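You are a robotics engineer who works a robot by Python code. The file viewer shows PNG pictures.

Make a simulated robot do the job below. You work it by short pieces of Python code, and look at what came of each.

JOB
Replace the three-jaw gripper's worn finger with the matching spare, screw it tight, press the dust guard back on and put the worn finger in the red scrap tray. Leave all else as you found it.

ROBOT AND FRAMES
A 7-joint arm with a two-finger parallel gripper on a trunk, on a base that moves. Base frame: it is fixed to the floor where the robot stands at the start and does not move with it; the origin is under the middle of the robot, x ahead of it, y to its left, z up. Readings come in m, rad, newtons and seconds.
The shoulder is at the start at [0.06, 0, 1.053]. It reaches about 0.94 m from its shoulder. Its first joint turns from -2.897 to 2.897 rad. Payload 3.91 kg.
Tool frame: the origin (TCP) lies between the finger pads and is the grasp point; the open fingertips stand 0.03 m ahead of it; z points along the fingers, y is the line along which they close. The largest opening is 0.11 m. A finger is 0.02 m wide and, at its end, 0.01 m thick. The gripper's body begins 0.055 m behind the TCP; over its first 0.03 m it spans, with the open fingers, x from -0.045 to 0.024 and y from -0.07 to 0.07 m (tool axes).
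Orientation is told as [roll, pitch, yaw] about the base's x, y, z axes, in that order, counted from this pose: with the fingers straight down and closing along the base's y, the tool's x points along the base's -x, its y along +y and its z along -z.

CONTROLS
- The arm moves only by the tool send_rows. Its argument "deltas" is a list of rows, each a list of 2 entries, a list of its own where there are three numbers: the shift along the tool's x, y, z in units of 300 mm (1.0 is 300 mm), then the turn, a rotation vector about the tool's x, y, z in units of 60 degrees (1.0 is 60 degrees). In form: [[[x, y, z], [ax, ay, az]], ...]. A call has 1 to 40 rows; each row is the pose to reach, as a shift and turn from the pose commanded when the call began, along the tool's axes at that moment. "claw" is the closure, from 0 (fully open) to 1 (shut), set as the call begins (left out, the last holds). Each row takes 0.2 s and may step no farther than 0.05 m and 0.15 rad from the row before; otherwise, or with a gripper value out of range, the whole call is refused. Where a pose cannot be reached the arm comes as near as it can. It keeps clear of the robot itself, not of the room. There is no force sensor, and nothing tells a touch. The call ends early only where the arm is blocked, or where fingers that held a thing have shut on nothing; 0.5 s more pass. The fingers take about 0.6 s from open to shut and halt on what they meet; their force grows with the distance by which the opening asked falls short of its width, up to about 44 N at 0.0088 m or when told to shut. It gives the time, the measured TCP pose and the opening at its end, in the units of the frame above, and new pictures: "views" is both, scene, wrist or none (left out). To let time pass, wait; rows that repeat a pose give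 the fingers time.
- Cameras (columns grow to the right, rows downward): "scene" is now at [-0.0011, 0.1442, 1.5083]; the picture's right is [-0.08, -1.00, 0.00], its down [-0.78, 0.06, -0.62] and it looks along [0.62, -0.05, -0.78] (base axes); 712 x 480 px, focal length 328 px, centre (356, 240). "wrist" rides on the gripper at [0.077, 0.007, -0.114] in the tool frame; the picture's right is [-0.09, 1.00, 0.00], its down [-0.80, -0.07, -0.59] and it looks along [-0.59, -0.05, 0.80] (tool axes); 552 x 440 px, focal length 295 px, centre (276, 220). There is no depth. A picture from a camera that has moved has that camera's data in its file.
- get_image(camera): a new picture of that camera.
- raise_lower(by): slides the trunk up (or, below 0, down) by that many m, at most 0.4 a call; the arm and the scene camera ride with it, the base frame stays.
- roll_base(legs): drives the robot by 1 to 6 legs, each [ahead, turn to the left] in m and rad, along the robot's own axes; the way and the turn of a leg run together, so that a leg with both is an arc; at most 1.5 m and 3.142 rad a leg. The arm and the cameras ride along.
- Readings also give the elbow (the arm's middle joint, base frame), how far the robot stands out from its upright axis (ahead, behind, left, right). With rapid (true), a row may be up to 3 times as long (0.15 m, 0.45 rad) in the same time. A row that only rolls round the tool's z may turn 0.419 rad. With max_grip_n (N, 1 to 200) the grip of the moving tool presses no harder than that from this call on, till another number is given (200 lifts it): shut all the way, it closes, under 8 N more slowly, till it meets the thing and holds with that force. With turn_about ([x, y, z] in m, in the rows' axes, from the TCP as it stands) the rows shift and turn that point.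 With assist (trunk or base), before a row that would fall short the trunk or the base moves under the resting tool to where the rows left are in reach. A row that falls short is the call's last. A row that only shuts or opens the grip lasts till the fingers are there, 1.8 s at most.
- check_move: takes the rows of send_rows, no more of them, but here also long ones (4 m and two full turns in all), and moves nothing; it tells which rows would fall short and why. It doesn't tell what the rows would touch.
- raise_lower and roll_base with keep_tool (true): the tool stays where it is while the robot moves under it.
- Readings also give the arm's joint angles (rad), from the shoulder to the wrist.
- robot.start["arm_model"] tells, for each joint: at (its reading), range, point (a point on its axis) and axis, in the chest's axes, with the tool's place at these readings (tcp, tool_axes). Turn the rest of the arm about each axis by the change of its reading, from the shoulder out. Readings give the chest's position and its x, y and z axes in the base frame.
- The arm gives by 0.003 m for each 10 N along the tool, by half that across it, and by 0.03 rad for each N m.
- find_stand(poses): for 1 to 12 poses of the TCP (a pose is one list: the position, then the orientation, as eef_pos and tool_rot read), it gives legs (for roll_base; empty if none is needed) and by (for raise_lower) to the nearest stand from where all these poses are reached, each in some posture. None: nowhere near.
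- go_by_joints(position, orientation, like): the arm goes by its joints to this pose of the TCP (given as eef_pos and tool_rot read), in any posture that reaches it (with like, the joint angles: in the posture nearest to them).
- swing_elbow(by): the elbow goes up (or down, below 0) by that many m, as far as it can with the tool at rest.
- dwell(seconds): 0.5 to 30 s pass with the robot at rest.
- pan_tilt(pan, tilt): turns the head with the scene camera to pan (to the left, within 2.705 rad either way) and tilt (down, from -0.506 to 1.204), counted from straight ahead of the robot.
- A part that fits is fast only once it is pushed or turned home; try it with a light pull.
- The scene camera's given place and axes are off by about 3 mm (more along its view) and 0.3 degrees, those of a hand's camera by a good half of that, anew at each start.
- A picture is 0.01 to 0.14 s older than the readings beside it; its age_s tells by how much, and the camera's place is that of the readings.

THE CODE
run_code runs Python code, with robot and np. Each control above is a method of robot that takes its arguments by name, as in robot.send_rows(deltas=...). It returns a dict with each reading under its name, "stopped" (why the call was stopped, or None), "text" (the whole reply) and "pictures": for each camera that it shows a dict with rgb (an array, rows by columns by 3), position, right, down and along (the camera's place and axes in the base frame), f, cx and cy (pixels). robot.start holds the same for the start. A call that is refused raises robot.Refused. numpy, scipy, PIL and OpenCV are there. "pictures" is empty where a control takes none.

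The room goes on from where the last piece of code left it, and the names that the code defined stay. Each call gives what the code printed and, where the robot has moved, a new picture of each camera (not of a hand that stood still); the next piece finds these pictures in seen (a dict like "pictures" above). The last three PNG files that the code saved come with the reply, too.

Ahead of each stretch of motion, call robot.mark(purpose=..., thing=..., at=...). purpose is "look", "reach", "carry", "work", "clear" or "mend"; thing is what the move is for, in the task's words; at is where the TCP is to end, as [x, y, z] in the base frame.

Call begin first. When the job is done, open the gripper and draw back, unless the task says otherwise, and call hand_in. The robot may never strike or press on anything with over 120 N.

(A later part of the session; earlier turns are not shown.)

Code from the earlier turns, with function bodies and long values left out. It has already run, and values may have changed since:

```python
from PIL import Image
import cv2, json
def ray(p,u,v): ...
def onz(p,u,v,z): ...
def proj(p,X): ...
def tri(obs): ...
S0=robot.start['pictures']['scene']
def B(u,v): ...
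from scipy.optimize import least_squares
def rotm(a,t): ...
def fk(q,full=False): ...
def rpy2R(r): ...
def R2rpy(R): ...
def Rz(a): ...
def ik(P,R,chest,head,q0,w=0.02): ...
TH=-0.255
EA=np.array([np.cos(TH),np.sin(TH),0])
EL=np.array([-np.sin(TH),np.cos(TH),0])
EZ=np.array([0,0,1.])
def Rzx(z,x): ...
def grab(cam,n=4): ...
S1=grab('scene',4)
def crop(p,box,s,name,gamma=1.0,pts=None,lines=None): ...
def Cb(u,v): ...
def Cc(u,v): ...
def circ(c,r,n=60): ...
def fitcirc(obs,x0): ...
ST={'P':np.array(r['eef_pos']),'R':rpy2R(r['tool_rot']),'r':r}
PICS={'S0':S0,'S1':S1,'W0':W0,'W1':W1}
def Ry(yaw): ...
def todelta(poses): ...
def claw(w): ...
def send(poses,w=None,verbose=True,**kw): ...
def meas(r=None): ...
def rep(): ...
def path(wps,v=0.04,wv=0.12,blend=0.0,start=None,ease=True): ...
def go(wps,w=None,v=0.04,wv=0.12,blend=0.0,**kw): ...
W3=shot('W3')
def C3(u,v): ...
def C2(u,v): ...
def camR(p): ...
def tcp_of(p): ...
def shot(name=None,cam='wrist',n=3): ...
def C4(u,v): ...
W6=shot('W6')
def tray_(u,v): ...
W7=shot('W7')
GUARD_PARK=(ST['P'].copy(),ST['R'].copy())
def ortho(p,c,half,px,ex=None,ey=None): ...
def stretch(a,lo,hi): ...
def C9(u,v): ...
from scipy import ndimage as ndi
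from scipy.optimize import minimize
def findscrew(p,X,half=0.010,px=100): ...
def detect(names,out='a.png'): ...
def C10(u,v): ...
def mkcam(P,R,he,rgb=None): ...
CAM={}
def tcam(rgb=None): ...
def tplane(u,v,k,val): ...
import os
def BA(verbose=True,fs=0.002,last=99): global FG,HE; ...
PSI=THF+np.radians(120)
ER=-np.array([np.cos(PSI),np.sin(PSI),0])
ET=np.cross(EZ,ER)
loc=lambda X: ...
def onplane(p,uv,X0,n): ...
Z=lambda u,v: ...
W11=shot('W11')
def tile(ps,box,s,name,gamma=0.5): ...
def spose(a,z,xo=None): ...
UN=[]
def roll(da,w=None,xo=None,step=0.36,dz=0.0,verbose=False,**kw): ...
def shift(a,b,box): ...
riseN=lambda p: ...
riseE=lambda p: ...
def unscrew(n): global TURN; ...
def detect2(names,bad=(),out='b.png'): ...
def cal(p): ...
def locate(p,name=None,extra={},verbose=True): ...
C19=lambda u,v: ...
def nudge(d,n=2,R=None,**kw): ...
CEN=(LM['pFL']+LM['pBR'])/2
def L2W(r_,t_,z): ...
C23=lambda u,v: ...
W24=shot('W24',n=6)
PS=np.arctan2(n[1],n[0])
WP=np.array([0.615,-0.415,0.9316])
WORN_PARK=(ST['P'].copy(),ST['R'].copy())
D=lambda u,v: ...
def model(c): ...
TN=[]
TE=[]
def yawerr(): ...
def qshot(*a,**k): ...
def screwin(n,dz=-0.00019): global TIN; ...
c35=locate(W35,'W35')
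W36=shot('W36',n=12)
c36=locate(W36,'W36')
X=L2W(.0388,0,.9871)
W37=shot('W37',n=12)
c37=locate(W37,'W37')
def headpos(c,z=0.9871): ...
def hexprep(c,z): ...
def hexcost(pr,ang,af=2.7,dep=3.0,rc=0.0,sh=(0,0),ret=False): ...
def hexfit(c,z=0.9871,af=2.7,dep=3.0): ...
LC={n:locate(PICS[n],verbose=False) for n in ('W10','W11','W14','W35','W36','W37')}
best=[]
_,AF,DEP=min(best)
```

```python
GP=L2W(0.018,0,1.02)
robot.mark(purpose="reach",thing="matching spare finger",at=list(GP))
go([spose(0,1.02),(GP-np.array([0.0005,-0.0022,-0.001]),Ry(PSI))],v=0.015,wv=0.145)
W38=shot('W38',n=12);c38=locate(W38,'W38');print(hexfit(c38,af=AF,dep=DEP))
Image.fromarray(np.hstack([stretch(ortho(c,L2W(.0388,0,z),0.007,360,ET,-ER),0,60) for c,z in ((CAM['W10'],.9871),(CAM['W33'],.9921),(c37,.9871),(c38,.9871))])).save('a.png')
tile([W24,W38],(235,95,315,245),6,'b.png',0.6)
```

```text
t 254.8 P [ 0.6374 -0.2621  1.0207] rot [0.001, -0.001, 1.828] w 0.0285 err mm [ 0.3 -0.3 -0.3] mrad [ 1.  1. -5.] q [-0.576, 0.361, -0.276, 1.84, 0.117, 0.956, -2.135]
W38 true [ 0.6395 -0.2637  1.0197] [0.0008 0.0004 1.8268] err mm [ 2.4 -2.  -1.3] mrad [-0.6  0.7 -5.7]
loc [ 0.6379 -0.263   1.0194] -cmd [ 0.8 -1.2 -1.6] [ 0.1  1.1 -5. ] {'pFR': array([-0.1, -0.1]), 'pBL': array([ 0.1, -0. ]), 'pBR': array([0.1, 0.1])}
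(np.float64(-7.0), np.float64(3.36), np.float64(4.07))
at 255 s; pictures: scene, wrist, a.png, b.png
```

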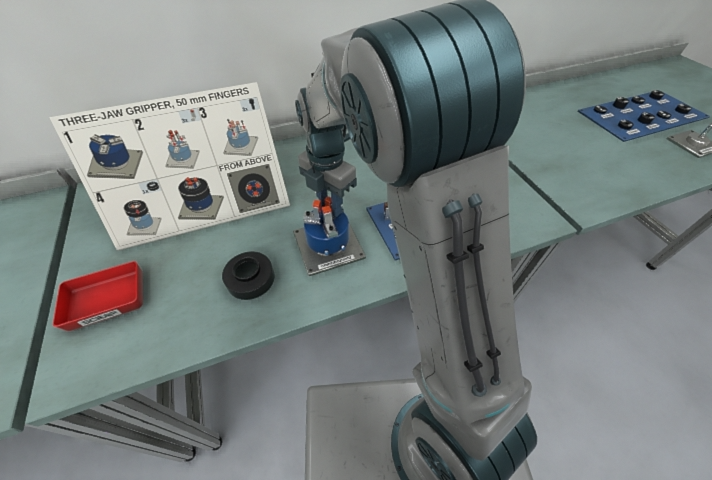

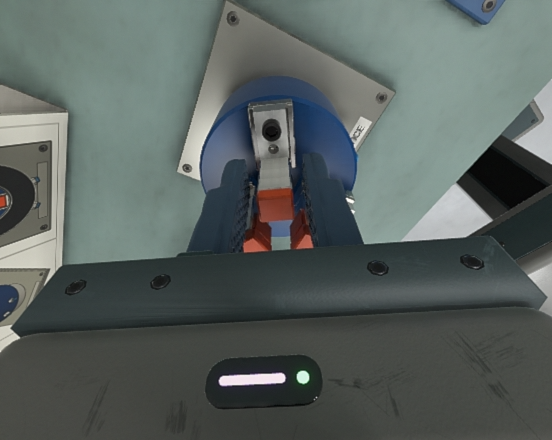

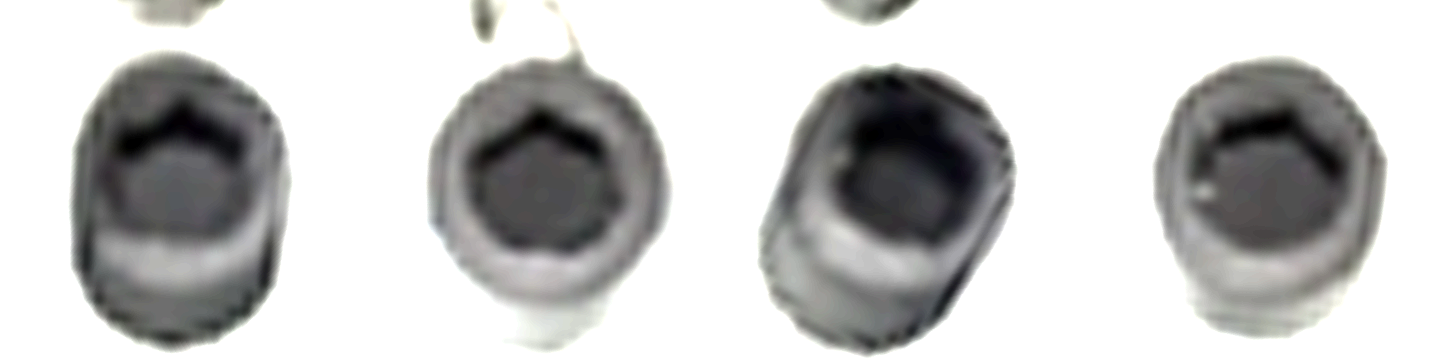

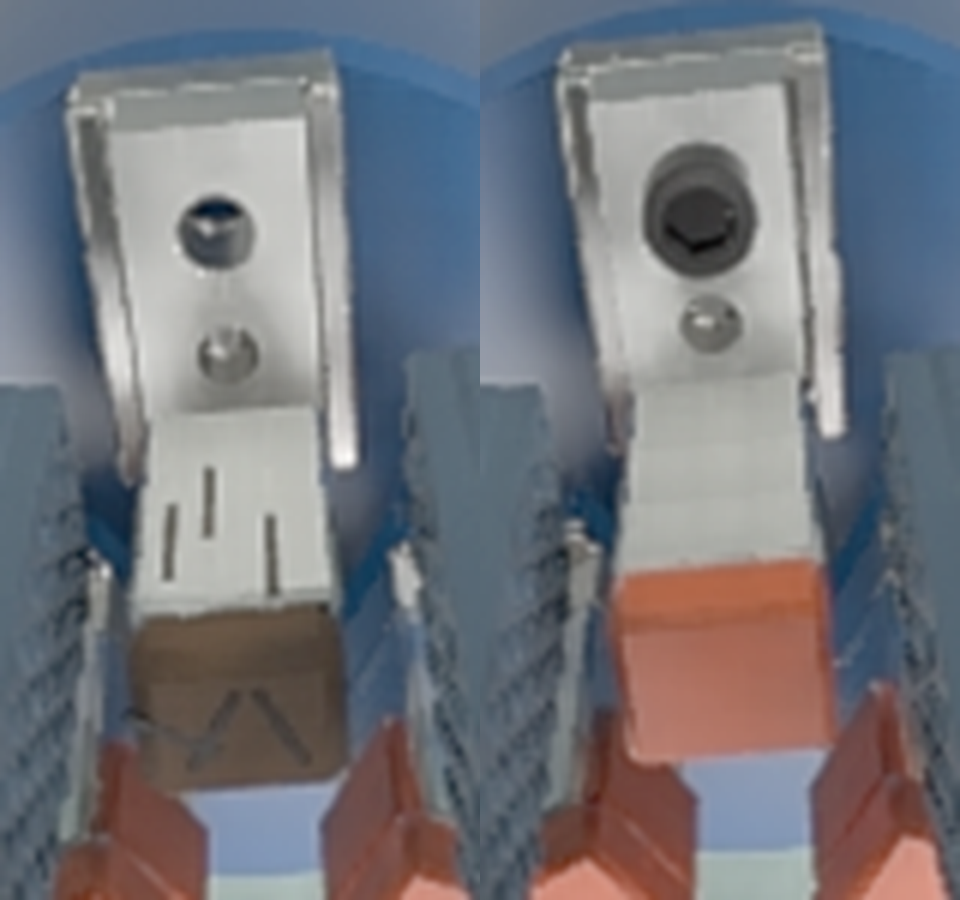

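```python
robot.mark(purpose="work",thing="matching spare finger",at=list(GP+EZ*0.004))
P=ST['P'].copy()
send([(P,ST['R'])],w=0)
W39=shot('W39')
send([(P+EZ*0.002,ST['R']),(P+EZ*0.004,ST['R'])])
W40=shot('W40')
print(shift(W39,W40,(205,90,250,150)),shift(W39,W40,(258,115,286,160)))
tile([W39,W40],(235,95,315,245),6,'b.png',0.6)
```

```text
t 255.4 P [ 0.6374 -0.2623  1.0208] rot [0.001, -0.003, 1.826] w 0.0156 err mm [ 0.3 -0.5 -0.2] mrad [ 3.  2. -7.] q [-0.576, 0.361, -0.274, 1.84, 0.119, 0.956, -2.135]
W39 true [ 0.6395 -0.264   1.0197] [ 0.0007 -0.0007  1.8266] err mm [ 2.4 -2.3 -1.3] mrad [ 0.5  0.8 -6. ]
t 256.0 P [ 0.6374 -0.2624  1.0208] rot [0.0, -0.001, 1.829] w 0.0156 err mm [ 0.3 -0.6 -4.2] mrad [ 1.  0. -4.] q [-0.572, 0.36, -0.274, 1.841, 0.119, 0.958, -2.136]
W40 true [ 0.6381 -0.2645  1.0194] [ 0.0009 -0.0027  1.8277] err mm [ 1.  -2.8 -5.6] mrad [ 2.4  1.6 -4.9]
[ 0.013  -0.0644] [-0.0037  0.04  ]
at 256 s; pictures: scene, wrist, b.png
```

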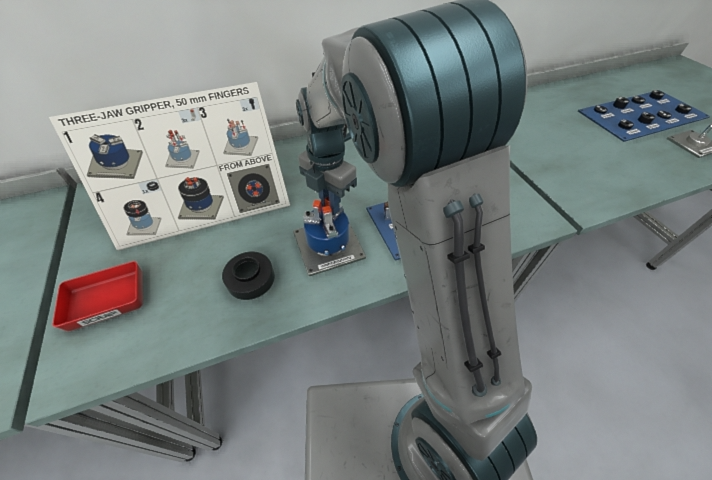

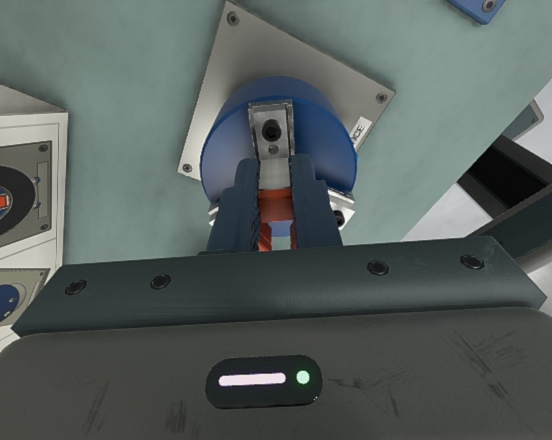

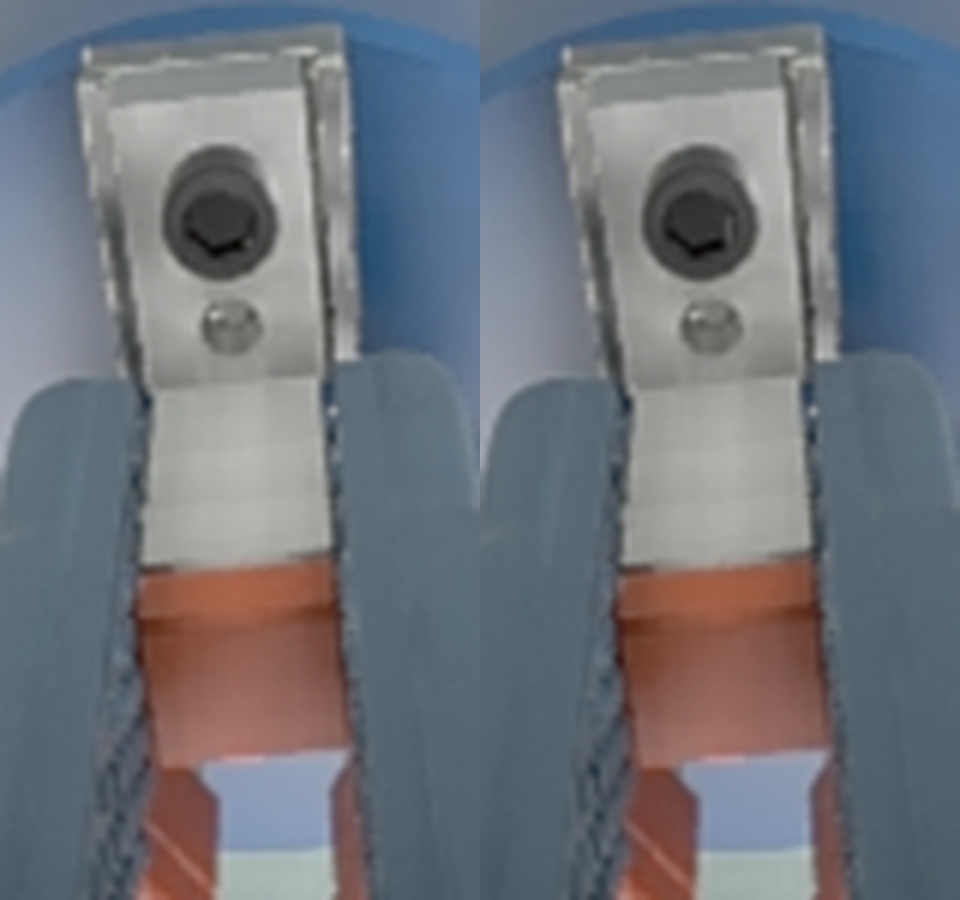

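```python
robot.mark(purpose="clear",thing="matching spare finger",at=list(P+EZ*0.05))
send([(P,ST['R'])],verbose=False)
send([(P,ST['R'])]+path([(P+EZ*0.05,ST['R'])],v=0.03),w=0.034,verbose=False)
W41=shot('W41',n=4)
robot.mark(purpose="reach",thing="dust guard",at=list(GUARD_PARK[0]))
go([(np.array([0.65,-0.06,1.05]),Ry(TH+0.1)),(GUARD_PARK[0]+EZ*0.044,Ry(TH))],w=0.11,wv=0.14,blend=1.0)
W42=shot('W42',n=4)
def guardfit(c,z,c0,amin=60):
    g=c['rgb'].astype(float).mean(2);pts=[];x=c['R'][:,0];y=c['R'][:,1]
    for a in np.radians(np.arange(amin,361-amin,6)):
        d=x*np.cos(a)+y*np.sin(a);d[2]=0;rs=np.linspace(0.044,0.061,69);X=np.array([c0[0],c0[1],z])+rs[:,None]*d
        uv=proj(c,X)-0.5;I=ndi.map_coordinates(g,[uv[:,1],uv[:,0]],order=1);k=np.argmax(np.diff(I))
        if I.max()-I.min()>40:
            k=np.argmax(I>(I.max()+I[:10].mean())/2);pts.append(X[k,:2])
    pts=np.array(pts);s=least_squares(lambda q:(np.linalg.norm(pts-q[:2],axis=1)-q[2])*1e3,[c0[0],c0[1],0.052],loss='soft_l1',f_scale=0.2)
    return s.x,np.abs(s.fun).mean(),len(pts)
c=cal(W42);x=guardfit(c,0.9165,[0.652,-0.053]);print(x,c['R'].T@(np.r_[x[0][:2],0.9165]-c['P']))
print(guardfit(CAM['W4'],0.994,CEN),CEN,CAM['W5']['P'])
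crop(W41,(200,60,350,240),5,'a.png',0.7)
```

```text
W41 true [ 0.6399 -0.265   1.071 ] [-0.001  -0.0012  1.8278] err mm [ 2.8 -3.3 -0. ] mrad [ 1.4 -0.7 -4.7]
t 262.4 P [ 0.6523 -0.053   0.9558] rot [0.0, -0.001, -0.256] w 0.1102 err mm [ 2.3 -3.  -2.2] mrad [-0. -1. -1.] q [-1.183, 0.527, -0.504, 1.843, 0.33, 0.853, 0.215]
W42 true [ 0.6529 -0.0531  0.9561] [ 0.0023 -0.0018 -0.2559] err mm [ 2.9 -3.1 -1.9] mrad [ 1.8 -2.3 -0.9]
(array([ 0.6543, -0.0533,  0.0514]), np.float64(0.07558201678765157), 41) [-0.0017  0.0001  0.0395]
(array([ 0.6315, -0.2464,  0.0519]), np.float64(0.06522505603907199), 41) [ 0.633  -0.2466  0.8899] [ 0.6287 -0.2456  0.9911]
at 262 s; pictures: scene, wrist, a.png
```

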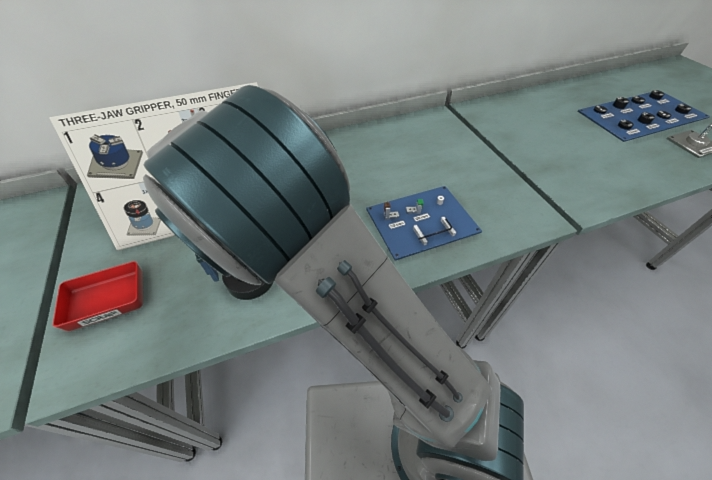

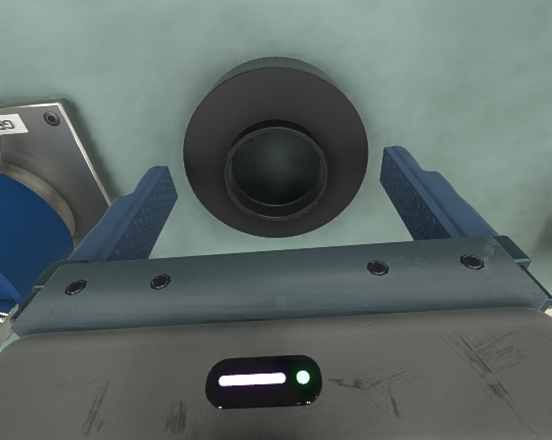

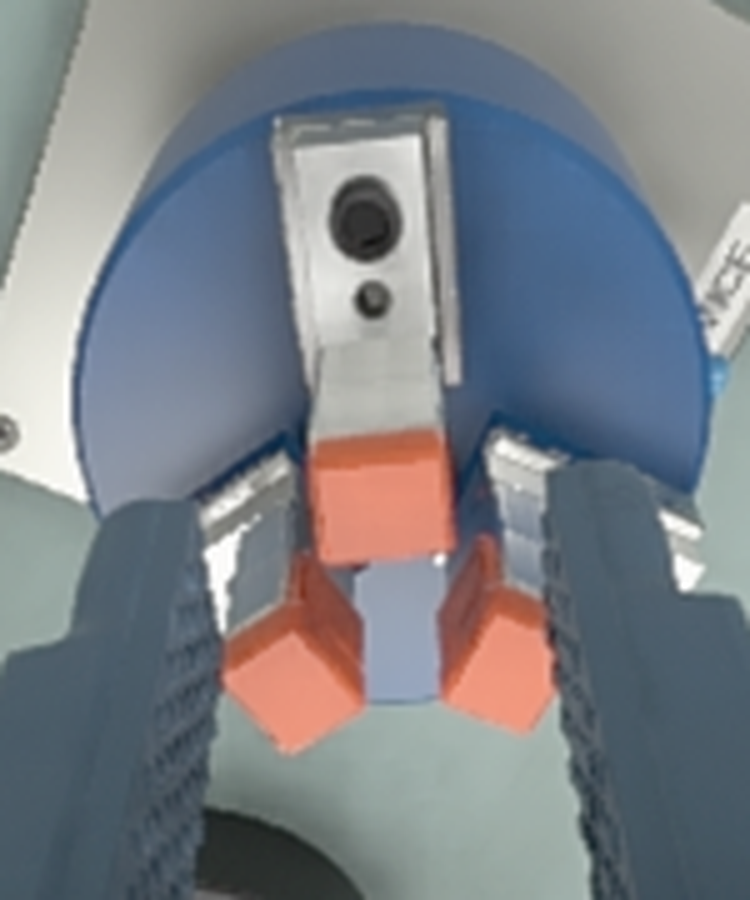

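```python
go([(np.array([0.655,-0.051,0.9158]),Ry(TH))],v=0.02)
send([(ST['P'],ST['R'])],w=0)
W43=shot('W43',n=4)
robot.mark(purpose="carry",thing="dust guard",at=[CEN[0],CEN[1],0.993])
GC=np.array([CEN[0],CEN[1]+0.002,0])
go([(np.array([0.655,-0.055,1.08]),Ry(TH)),(GC+EZ*1.085,Ry(TH)),(GC+EZ*1.035,Ry(TH))],blend=0.7,v=0.035)
W44=shot('W44',n=4);c=locate(W44,'W44')
def rimfit(p):
    # collar's inner top edge and outer silhouette, in the tool frame
    tc=tcam(p['rgb']);g=p['rgb'].astype(float).mean(2);pts=[]
    for a in np.radians(np.r_[np.arange(48,75,3),np.arange(110,130,3),np.arange(232,250,3),np.arange(285,313,3)]):
        d=np.array([np.cos(a),np.sin(a),0]);rs=np.linspace(0.044,0.062,145);X=np.array([-0.002,0,0.002])+rs[:,None]*d
        uv=proj(tc,X);I=ndi.map_coordinates(g,[uv[:,1]-.5,uv[:,0]-.5],order=1)
        if I.max()-I[:15].mean()>45:pts.append(uv[np.argmax(I>(I.max()+I[:15].mean())/2)])
    s=least_squares(lambda q:[(np.linalg.norm(tplane(*u,2,q[2])[:2]-q[:2])-0.053)*1e3 for u in pts],[0,0,0.002],loss='soft_l1',f_scale=0.15)
    return s.x,np.abs(s.fun).mean(),len(pts)
for p in (W6,W7,W43,W44):print(rimfit(p))
print(CAM['W5']['R'].T@(np.r_[CEN[:2],0.991]-CAM['W5']['P']))
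```

```text
t 263.5 P [ 0.655  -0.0521  0.9141] rot [0.0, -0.001, -0.255] w 0.1102 err mm [-0.  -1.1 -1.7] mrad [-0. -1. -0.] q [-1.141, 0.602, -0.459, 1.855, 0.372, 0.768, 0.18]
t 264.5 P [ 0.6551 -0.0525  0.9137] rot [-0.002, -0.001, -0.255] w 0.1047 err mm [ 0.1 -1.5 -2.1] mrad [-2. -0. -0.] q [-1.141, 0.604, -0.461, 1.855, 0.372, 0.766, 0.18]
W43 true [ 0.6556 -0.0533  0.9133] [ 0.0006 -0.0014 -0.2554] err mm [ 0.6 -2.3 -2.5] mrad [ 0.2 -1.5 -0.4]
t 267.7 P [ 0.6345 -0.2464  1.0344] rot [-0.002, -0.001, -0.256] w 0.1047 err mm [ 1.5 -1.8 -0.6] mrad [-2. -0. -1.] q [-0.902, 0.379, -0.641, 1.843, 0.265, 1.007, -0.148]
W44 true [ 0.634  -0.2456  1.0331] [-0.0011  0.0013 -0.2556] err mm [ 1.  -1.  -1.9] mrad [-0.7  1.6 -0.6]
loc [ 0.6348 -0.246   1.0336] -cmd [ 1.8 -1.4 -1.4] [-1.5  0.2 -0.7] {'pFL': array([-0.,  0.]), 'pFR': array([0.1, 0. ])}
(array([-0.0039, -0.0001, -0.    ]), np.float64(1.6375558658663172), 26)
(array([-0.0034,  0.    , -0.0001]), np.float64(1.5027240132807596), 26)
(array([0.0008, 0.0001, 0.0018]), np.float64(0.9139853286262566), 28)
(array([0.0005, 0.    , 0.0019]), np.float64(0.9273751663627319), 28)
[-0.0044  0.0002  0.0001]
at 268 s; pictures: scene, wrist
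```

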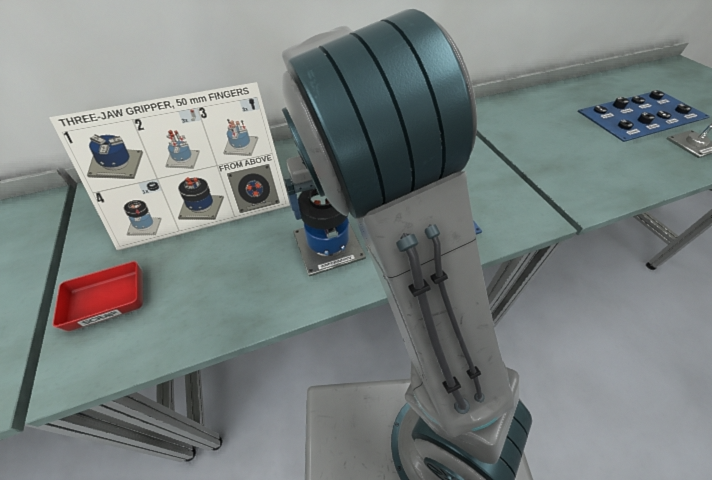

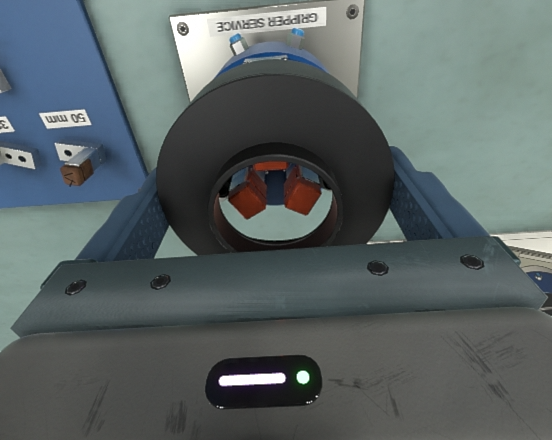

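```python
ims=[]
for p,g in ((W6,[-0.0044,0.0002,0.0]),(W44,[0.001,0,0.002])):
    g=np.array(g);tc=tcam()
    crop(p,(150,50,400,260),3,'/tmp/t.png',0.5,lines=[proj(tc,circ(g,0.053)),proj(tc,circ(g+[0,0,0.031],0.053))[:8],proj(tc,circ(g+[0,0,0.031],0.053))[-8:],proj(tc,circ(g-[0,0,0.008],0.0285))]);ims.append(np.array(Image.open('/tmp/t.png')))
os.remove('/tmp/t.png');Image.fromarray(np.hstack(ims)).save('a.png')
```

```text
at 268 s; pictures: a.png
```

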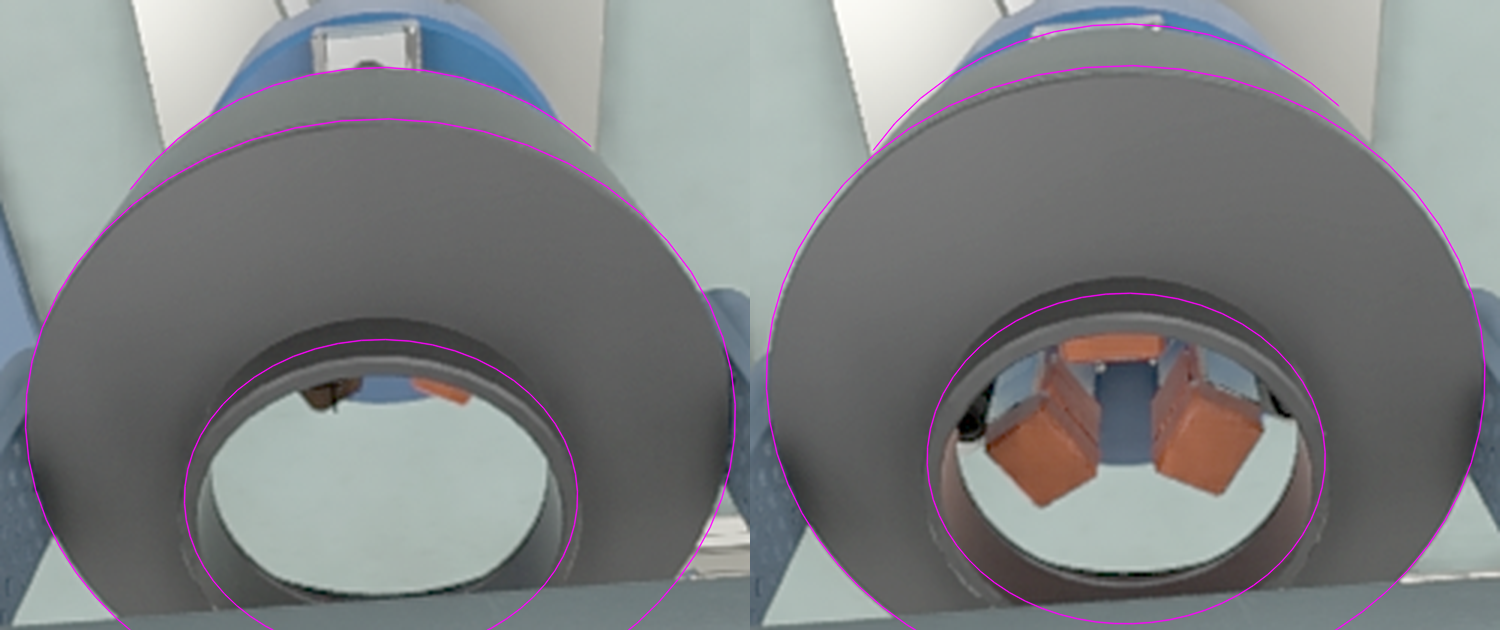

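```python
GH=np.array([0.0006,0,0.033])
def gerr(c):
    X=c['P']+c['R']@GH;return np.round((X-np.r_[CEN[:2],0.960])*1e3,1)
P=ST['P']+np.array([-0.0009,-0.0006,0])
send([(P-EZ*d,ST['R']) for d in (0.003,0.008,0.014,0.019,0.022)])
W45=shot('W45',n=4);c=locate(W45,'W45');print(gerr(c))
```

```text
t 268.9 P [ 0.6321 -0.2475  1.0117] rot [-0.002, -0.001, -0.255] w 0.1047 err mm [ 0.  -2.3 -1.3] mrad [-2. -0. -0.] q [-0.887, 0.403, -0.625, 1.878, 0.284, 0.951, -0.169]
W45 true [ 0.6328 -0.247   1.0128] [-0.      0.0006 -0.257 ] err mm [ 0.7 -1.8 -0.2] mrad [ 0.1  0.5 -2. ]
loc [ 0.6324 -0.2471  1.0117] -cmd [ 0.3 -2.  -1.3] [-1.  -0.1 -0.9] {'pFL': array([-0.1, -0. ]), 'pFR': array([0.1, 0. ])}
[-1.1 -0.4 18.7]
at 269 s; pictures: scene, wrist
```

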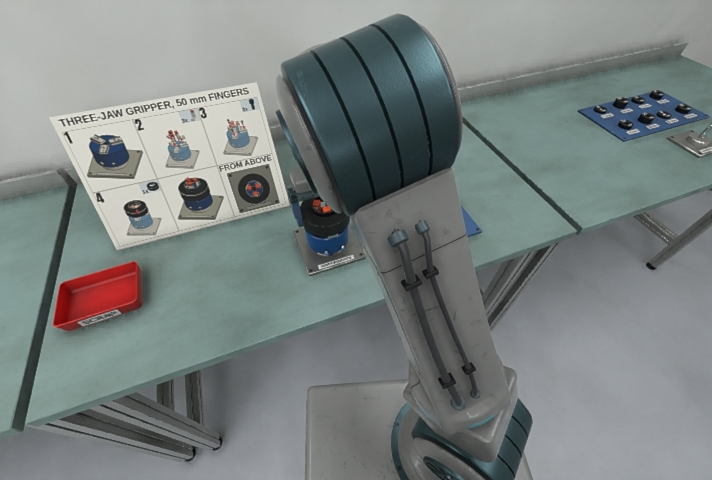

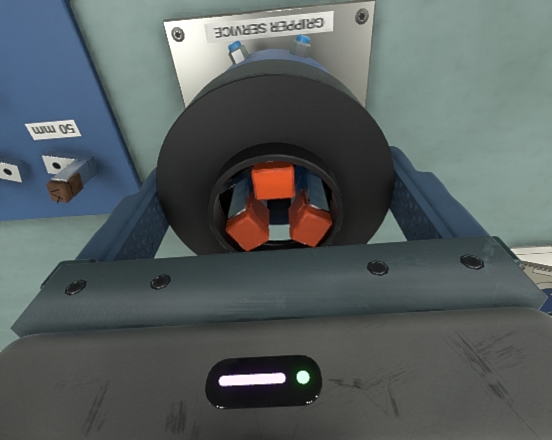

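```python
robot.mark(purpose="work",thing="dust guard",at=[CEN[0],CEN[1],0.993])
P=ST['P']+np.array([0.0009,0.0003,0])
send([(P-EZ*d,ST['R']) for d in (0.002,0.005,0.008,0.011,0.014,0.017,0.020,0.023,0.026)])
W46=shot('W46',n=4);c=locate(W46,'W46');print(gerr(c))
print(shift(W45,W46,(175,85,215,125)))
```

```text
t 270.9 P [ 0.6328 -0.2469  0.9932] rot [-0.002, -0.001, -0.255] w 0.1047 err mm [-0.2 -2.   6.2] mrad [-2. -0. -0.] q [-0.867, 0.435, -0.604, 1.894, 0.307, 0.906, -0.187]
W46 true [ 0.6341 -0.2478  0.9932] [ 0.0007 -0.0007 -0.2561] err mm [ 1.1 -2.9  6.2] mrad [ 0.5 -0.8 -1.1]
loc [ 0.6335 -0.2469  0.9929] -cmd [ 0.5 -2.   5.9] [-0.7 -0.8  0.3] {'pFL': array([-0.1, -0.2]), 'pFR': array([0.1, 0.2])}
[-0.  -0.2 -0.1]
[-7.0724  8.1783]
at 271 s; pictures: scene, wrist
```

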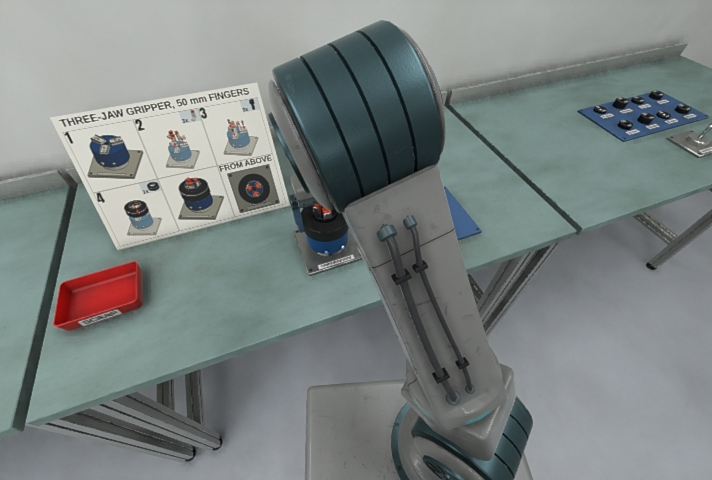

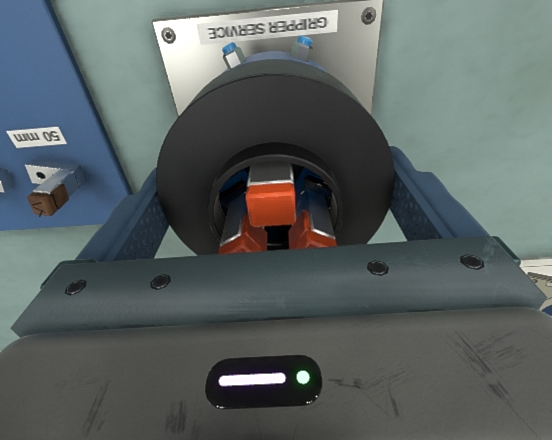

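```python
P=ST['P'].copy()
send([(np.r_[P[:2],z],ST['R']) for z in (0.991,0.9945,0.9958)])
W47=shot('W47',n=4);c=locate(W47,'W47');print(gerr(c))
print(shift(W46,W47,(240,160,305,235)),shift(W46,W47,(155,15,200,55)))
# compare the guard with the first pictures, in the plane of its top
Image.fromarray(np.hstack([stretch(ortho(k,np.r_[CEN[:2],0.991],0.06,700,-EL,EA),0,130) for k in (CAM['W5'],c)])).save('a.png')
```

```text
t 271.7 P [ 0.6328 -0.2469  0.9932] rot [-0.002, 0.0, -0.256] w 0.1047 err mm [-0.2 -2.  -2.6] mrad [-2.  1. -1.] q [-0.869, 0.429, -0.604, 1.897, 0.304, 0.906, -0.183]
W47 true [ 0.6342 -0.2477  0.9933] [ 0.0005 -0.0005 -0.256 ] err mm [ 1.2 -2.8 -2.5] mrad [ 0.4 -0.6 -1. ]
loc [ 0.6336 -0.2469  0.9928] -cmd [ 0.6 -2.1 -3. ] [-0.7 -0.2 -0. ] {'pFL': array([-0.1, -0.2]), 'pFR': array([0.1, 0.2])}
[ 0.  -0.2 -0.2]
[-0.0428 -0.0551] [-0.0039 -0.0024]
at 272 s; pictures: scene, wrist, a.png
```

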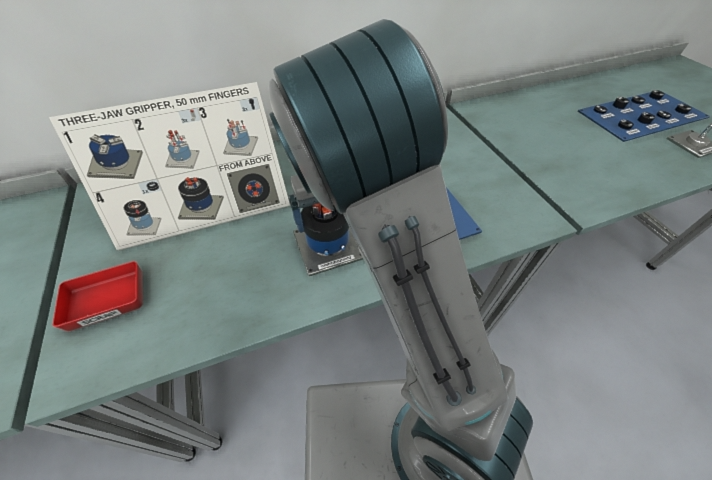

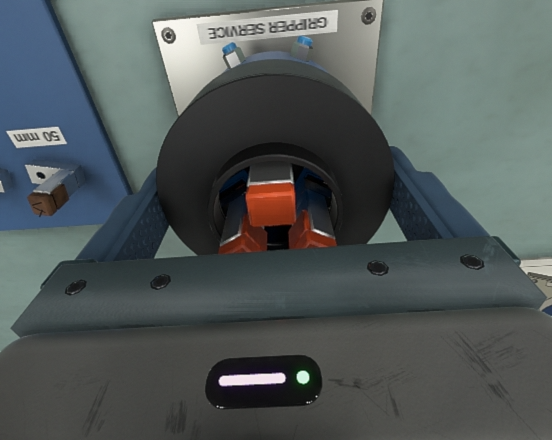

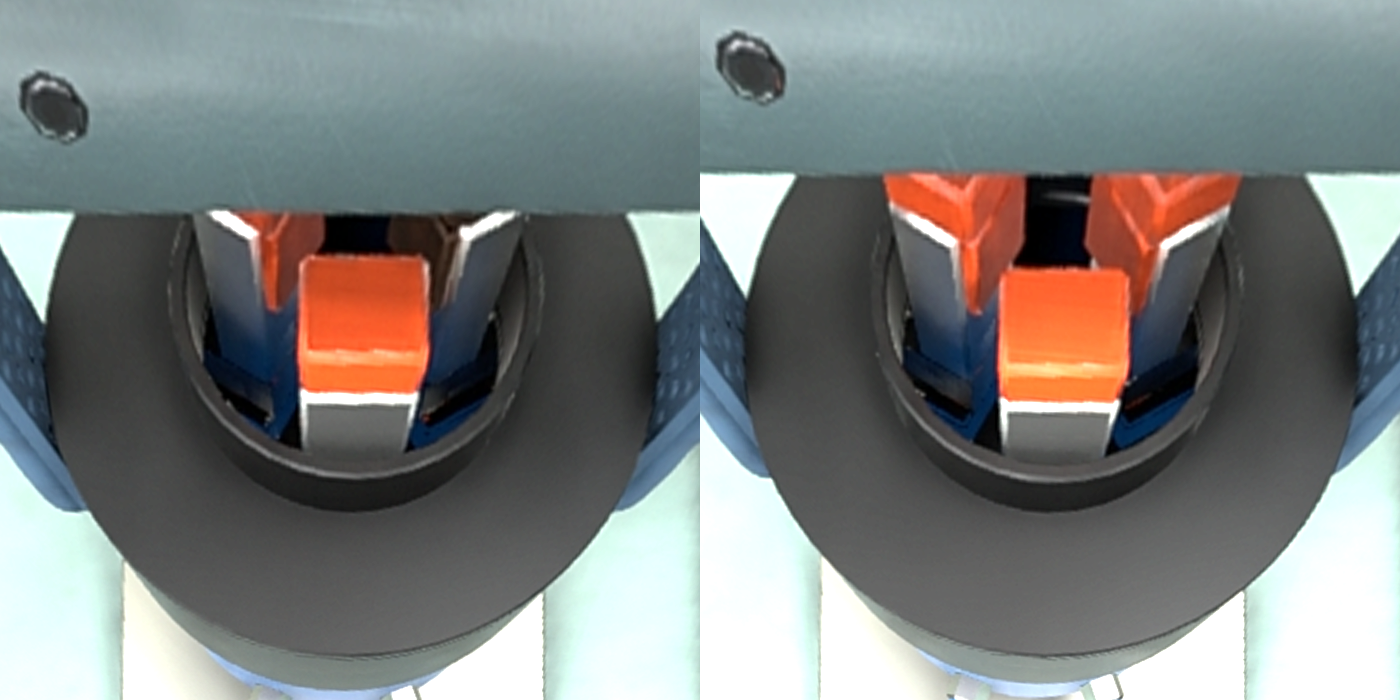

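```python
TR=[tri([(S0,*a),(S1,*b)])[0] for a,b in [((283,167),(53,327)),((334,172),(142,299)),((340,149),(137,262)),((291,146),(59,285))]];print(TR,np.mean(TR,0))
robot.mark(purpose="clear",thing="dust guard",at=[CEN[0],CEN[1],1.075])
P=np.r_[ST['P'][:2],0.9935]
send([(P,ST['R'])],verbose=False)
send([(P,ST['R'])]+path([(P+EZ*0.075,ST['R'])],v=0.035),w=0.11,verbose=False)
W48=shot('W48',n=2)
robot.mark(purpose="reach",thing="worn finger",at=list(WP))
go([(WORN_PARK[0]+EZ*0.125,Ry(PS-0.2)),(WORN_PARK[0]+EZ*0.045,Ry(PS))],w=0.036,wv=0.14,blend=0.8)
W49=shot('W49',n=3);c=locate(W49,'W49')
k=CAM['W27'];pts=[k['P']+k['R']@np.array(q) for q in ([0.0285,-0.0079,0.0351],[0.0286,0.0081,0.0351],[0.0031,0,0.0351])]
print(c['R'].T@(k['P']-c['P']))
crop(W49,(215,90,335,230),6,'a.png',0.7,pts=proj(c,np.array(pts)))
tile([W3,W48],(180,20,380,220),3.5,'b.png',0.7)
```

```text
[array([0.7396, 0.2932, 0.924 ]), array([0.7186, 0.1501, 0.9103]), array([0.8039, 0.13  , 0.9253]), array([0.848 , 0.2772, 0.9143])] [0.7775 0.2126 0.9185]
W48 true [ 0.6345 -0.2476  1.0663] [ 0.0004 -0.0012 -0.2541] err mm [ 1.5 -2.7 -2.2] mrad [ 0.1 -1.3  0.9]
t 276.8 P [ 0.6156 -0.4148  0.9775] rot [0.003, -0.001, 1.094] w 0.0359 err mm [ 0.6 -2.6  0.2] mrad [2. 2. 1.] q [-0.34, 0.511, -0.387, 1.763, 0.237, 0.916, -1.801]
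W49 true [ 0.6176 -0.4148  0.9766] [ 0.0025 -0.0016  1.0942] err mm [ 2.6 -2.6 -0.7] mrad [2.6 1.5 1.1]
loc [ 0.6165 -0.4149  0.9767] -cmd [ 1.5 -2.7 -0.6] [2.2 1.8 1.2] {'pFR': array([ 0.1, -0.1]), 'mFL': array([-0.,  0.])}
[0.0004 0.0017 0.045 ]
at 277 s; pictures: scene, wrist, a.png, b.png
```

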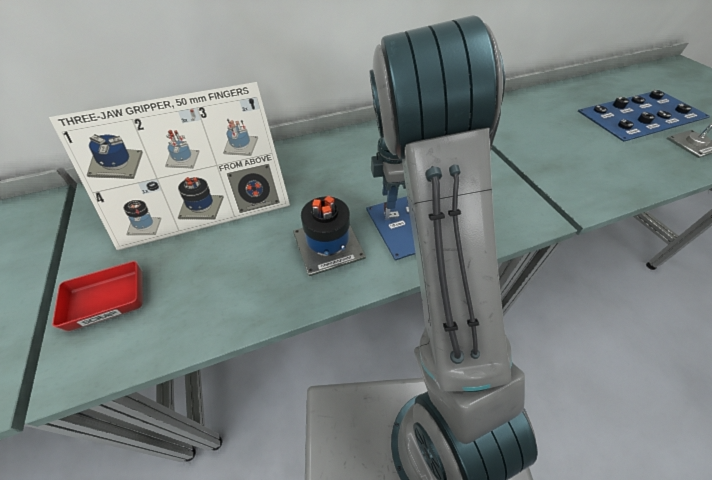

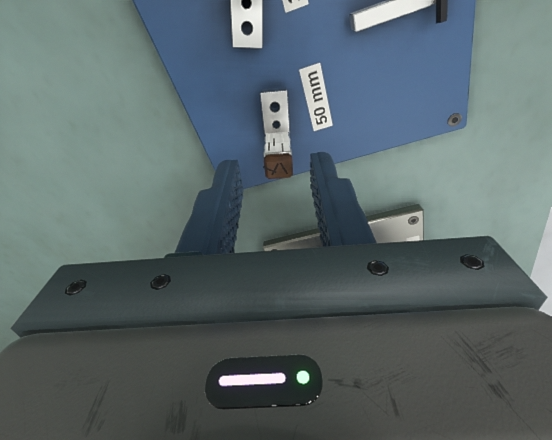

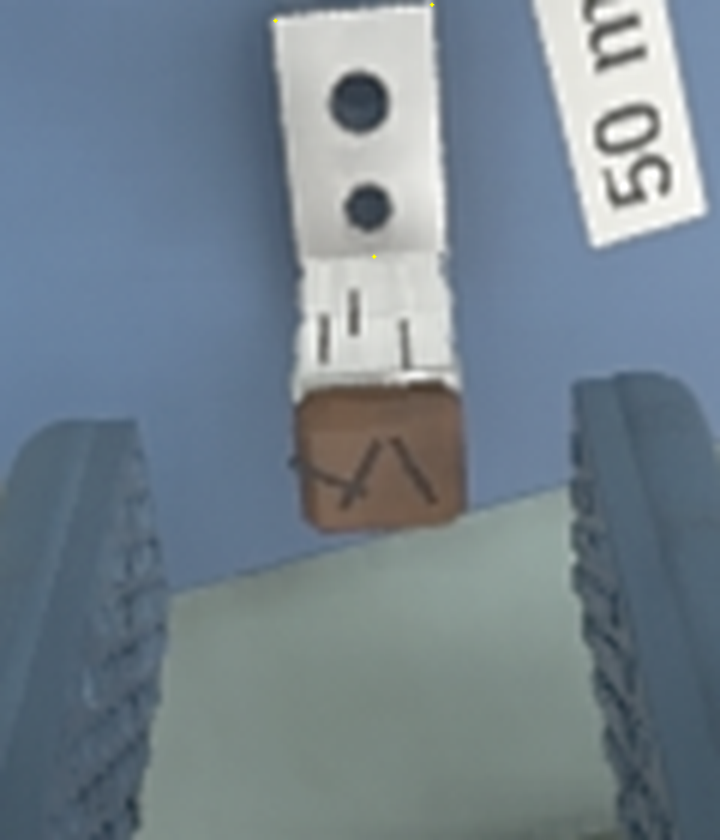

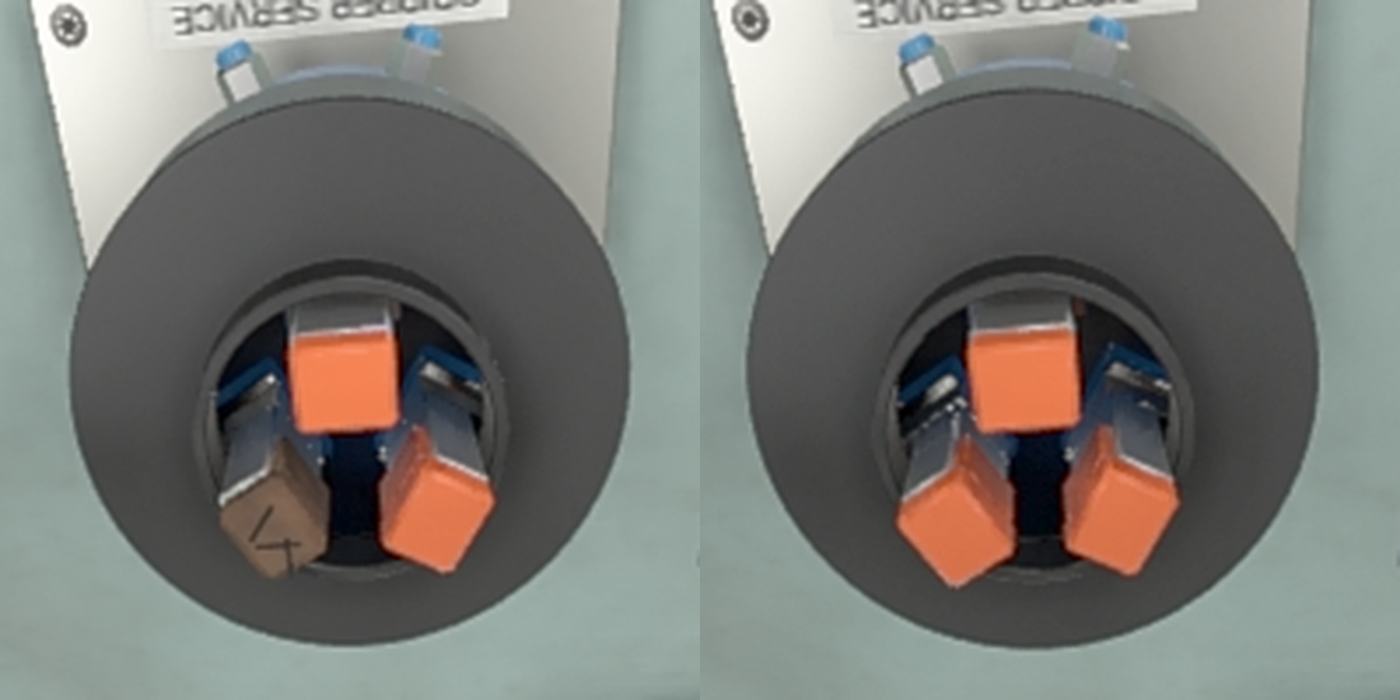

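```python
go([(WORN_PARK[0]+np.array([-0.0005,0,0.004]),Ry(PS))],v=0.025)
send([(ST['P'],ST['R'])],w=0)
W50=shot('W50',n=2)
TP=np.array([0.777,0.212,0.935])
robot.mark(purpose="carry",thing="worn finger",at=list(TP))
P=ST['P'].copy()
ps=path([(np.r_[P[:2],1.10],Ry(PS)),(np.array([0.655,-0.16,1.11]),Ry(PS)),(TP+EZ*0.11,Ry(PS+0.15)),(TP+EZ*0.05,Ry(PS+0.15))],blend=1.2)
ck=robot.check_move(deltas=todelta(ps+[(TP-EZ*0.004,Ry(PS+0.15))]))['text'];print(ck)
if ck.startswith('every'):
    send(ps);W51=shot('W51',n=2)
```

```text
t 278.0 P [ 0.615  -0.4143  0.9349] rot [0.003, -0.002, 1.093] w 0.0359 err mm [ 0.5 -2.1 -1.4] mrad [ 3.  2. -0.] q [-0.316, 0.571, -0.356, 1.799, 0.262, 0.822, -1.82]
t 278.6 P [ 0.6151 -0.4142  0.9346] rot [0.003, -0.002, 1.093] w 0.0154 err mm [ 0.6 -2.  -1.7] mrad [ 3.  2. -0.] q [-0.316, 0.571, -0.356, 1.799, 0.262, 0.82, -1.82]
W50 true [ 0.6174 -0.415   0.936 ] [ 0.0036 -0.001   1.092 ] err mm [ 2.9 -2.8 -0.3] mrad [ 2.6  2.7 -1.1]
every row is in reach
t 283.9 P [0.7772 0.2096 0.9859] rot [0.001, -0.004, 1.242] w 0.0153 err mm [ 0.2 -2.4  0.9] mrad [ 4. -0. -1.] q [-1.148, 1.126, -0.134, 0.536, 0.126, 1.482, -0.719]
W51 true [0.7797 0.2077 0.9857] [ 0.0024 -0.0037  1.2416] err mm [ 2.7 -4.3  0.7] mrad [ 4.2  1.1 -1.6]
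at 284 s; pictures: scene, wrist
```

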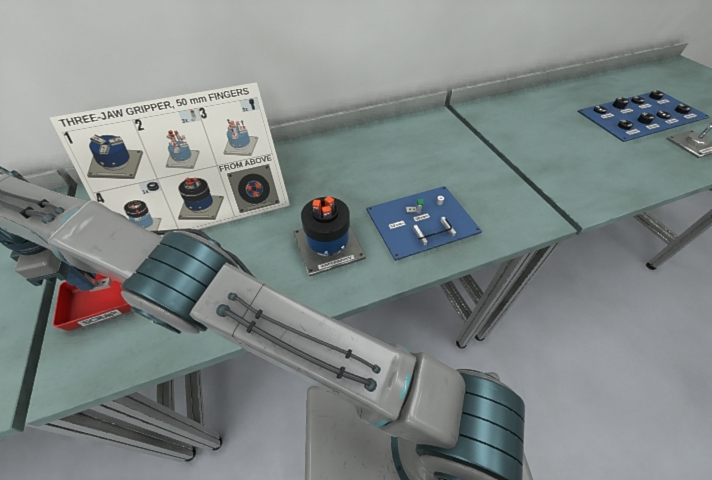

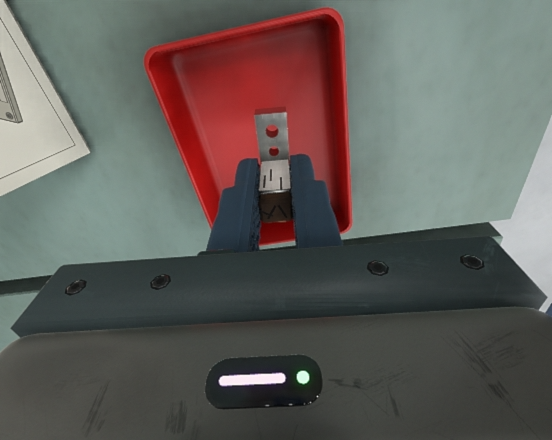

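```python
R=ST['R']
send([(np.array([0.779,0.213,z]),R) for z in (0.977,0.962,0.947,0.938,0.933,0.9305)])
W52=shot('W52',n=2)
```

```text
t 285.3 P [0.7792 0.2109 0.9321] rot [0.001, -0.004, 1.242] w 0.0153 err mm [ 0.2 -2.1  1.6] mrad [ 4. -0. -1.] q [-1.15, 1.161, -0.127, 0.62, 0.122, 1.363, -0.724]
W52 true [0.7816 0.2104 0.9309] [ 0.003  -0.0033  1.2404] err mm [ 2.6 -2.6  0.4] mrad [ 4.1  1.8 -2.8]
at 285 s; pictures: scene, wrist
```

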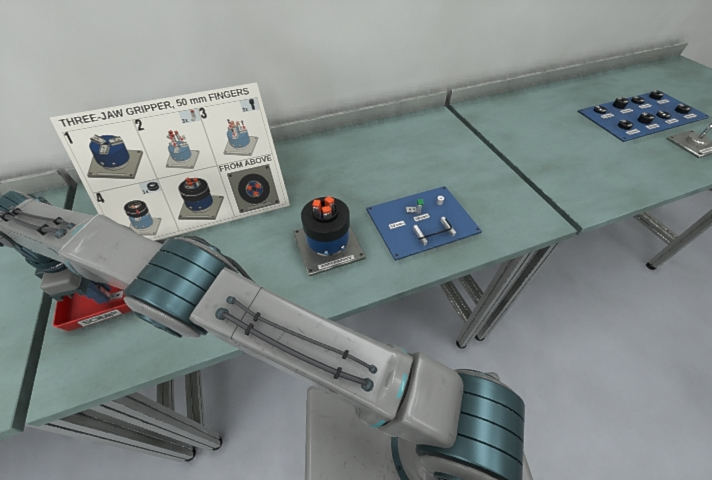

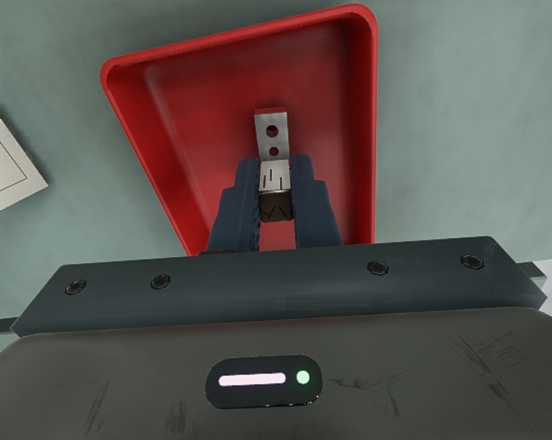

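```python
robot.mark(purpose="clear",thing="worn finger",at=[0.62,0.08,1.13])
P=ST['P'].copy()
send([(P,R)]+path([(P+EZ*0.06,R)],v=0.03),w=0.04)
W53=shot('W53',n=2);Image.fromarray(W53['rgb']).save('a.png')
go([(np.array([0.62,0.08,1.13]),R)],w=0.11)
S3=shot('S3','scene')
tile([S1,S3],(285,175,490,285),3.6,'b.png',0.8)
```

```text
t 286.9 P [0.7797 0.2092 0.9901] rot [0.001, -0.004, 1.242] w 0.0399 err mm [ 0.7 -3.8 -0.4] mrad [ 4. -0. -1.] q [-1.141, 1.143, -0.122, 0.483, 0.113, 1.515, -0.714]
W53 true [0.7819 0.2104 0.9899] [-0.0001 -0.0055  1.2409] err mm [ 2.9 -2.6 -0.6] mrad [ 5.2 -1.8 -2.2]
t 289.1 P [0.6208 0.0765 1.1298] rot [0.0, -0.006, 1.242] w 0.1098 err mm [ 0.8 -3.5 -0.2] mrad [ 6. -2. -1.] q [-1.187, 0.346, -0.175, 1.518, 0.066, 1.281, -0.796]
at 289 s; pictures: scene, wrist, a.png, b.png
```

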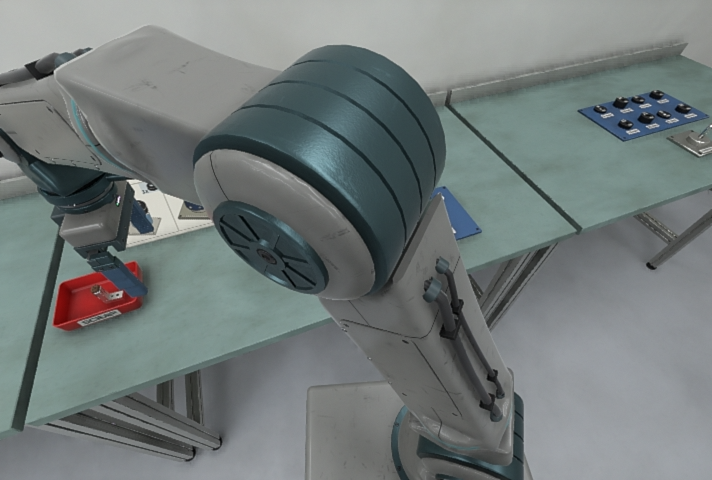

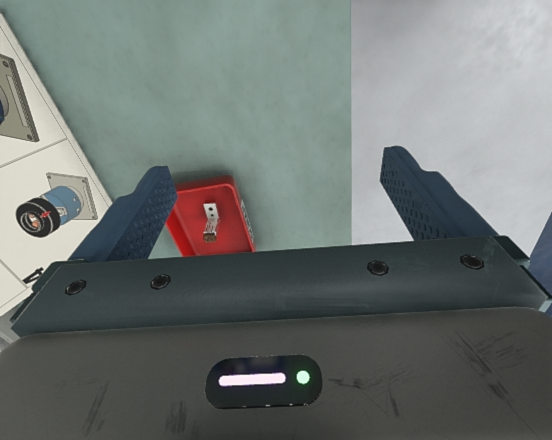

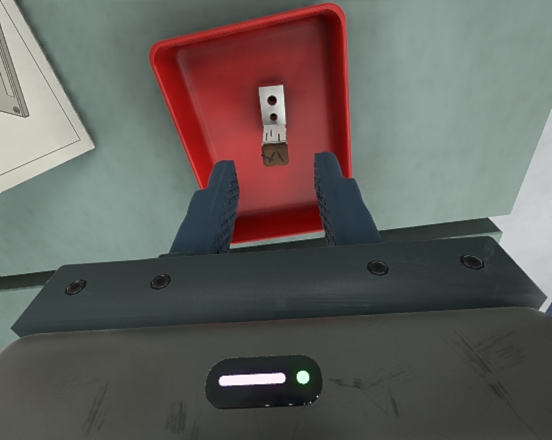

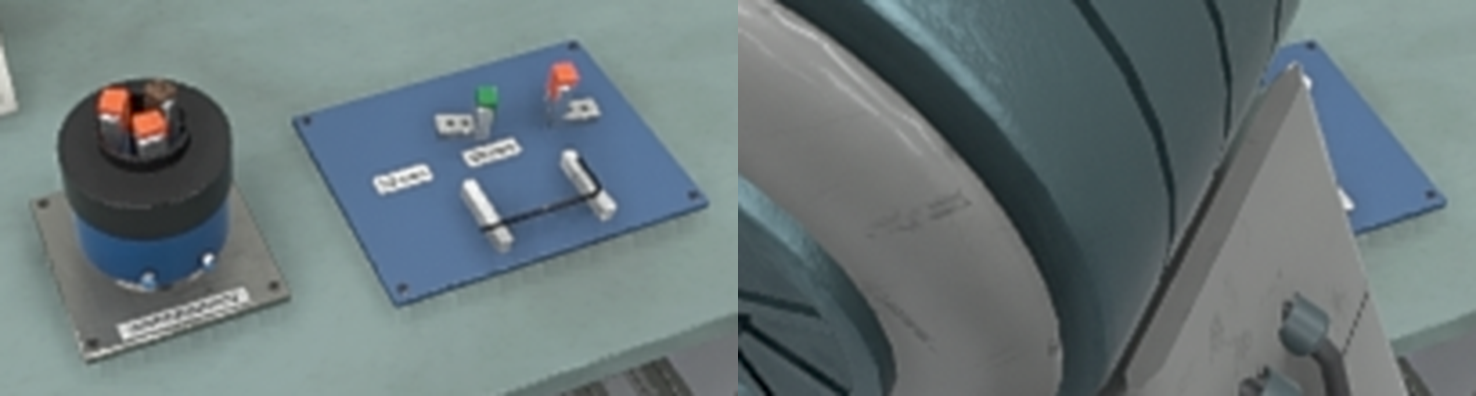

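Request:
hand_in()

```text
Handed in.
```

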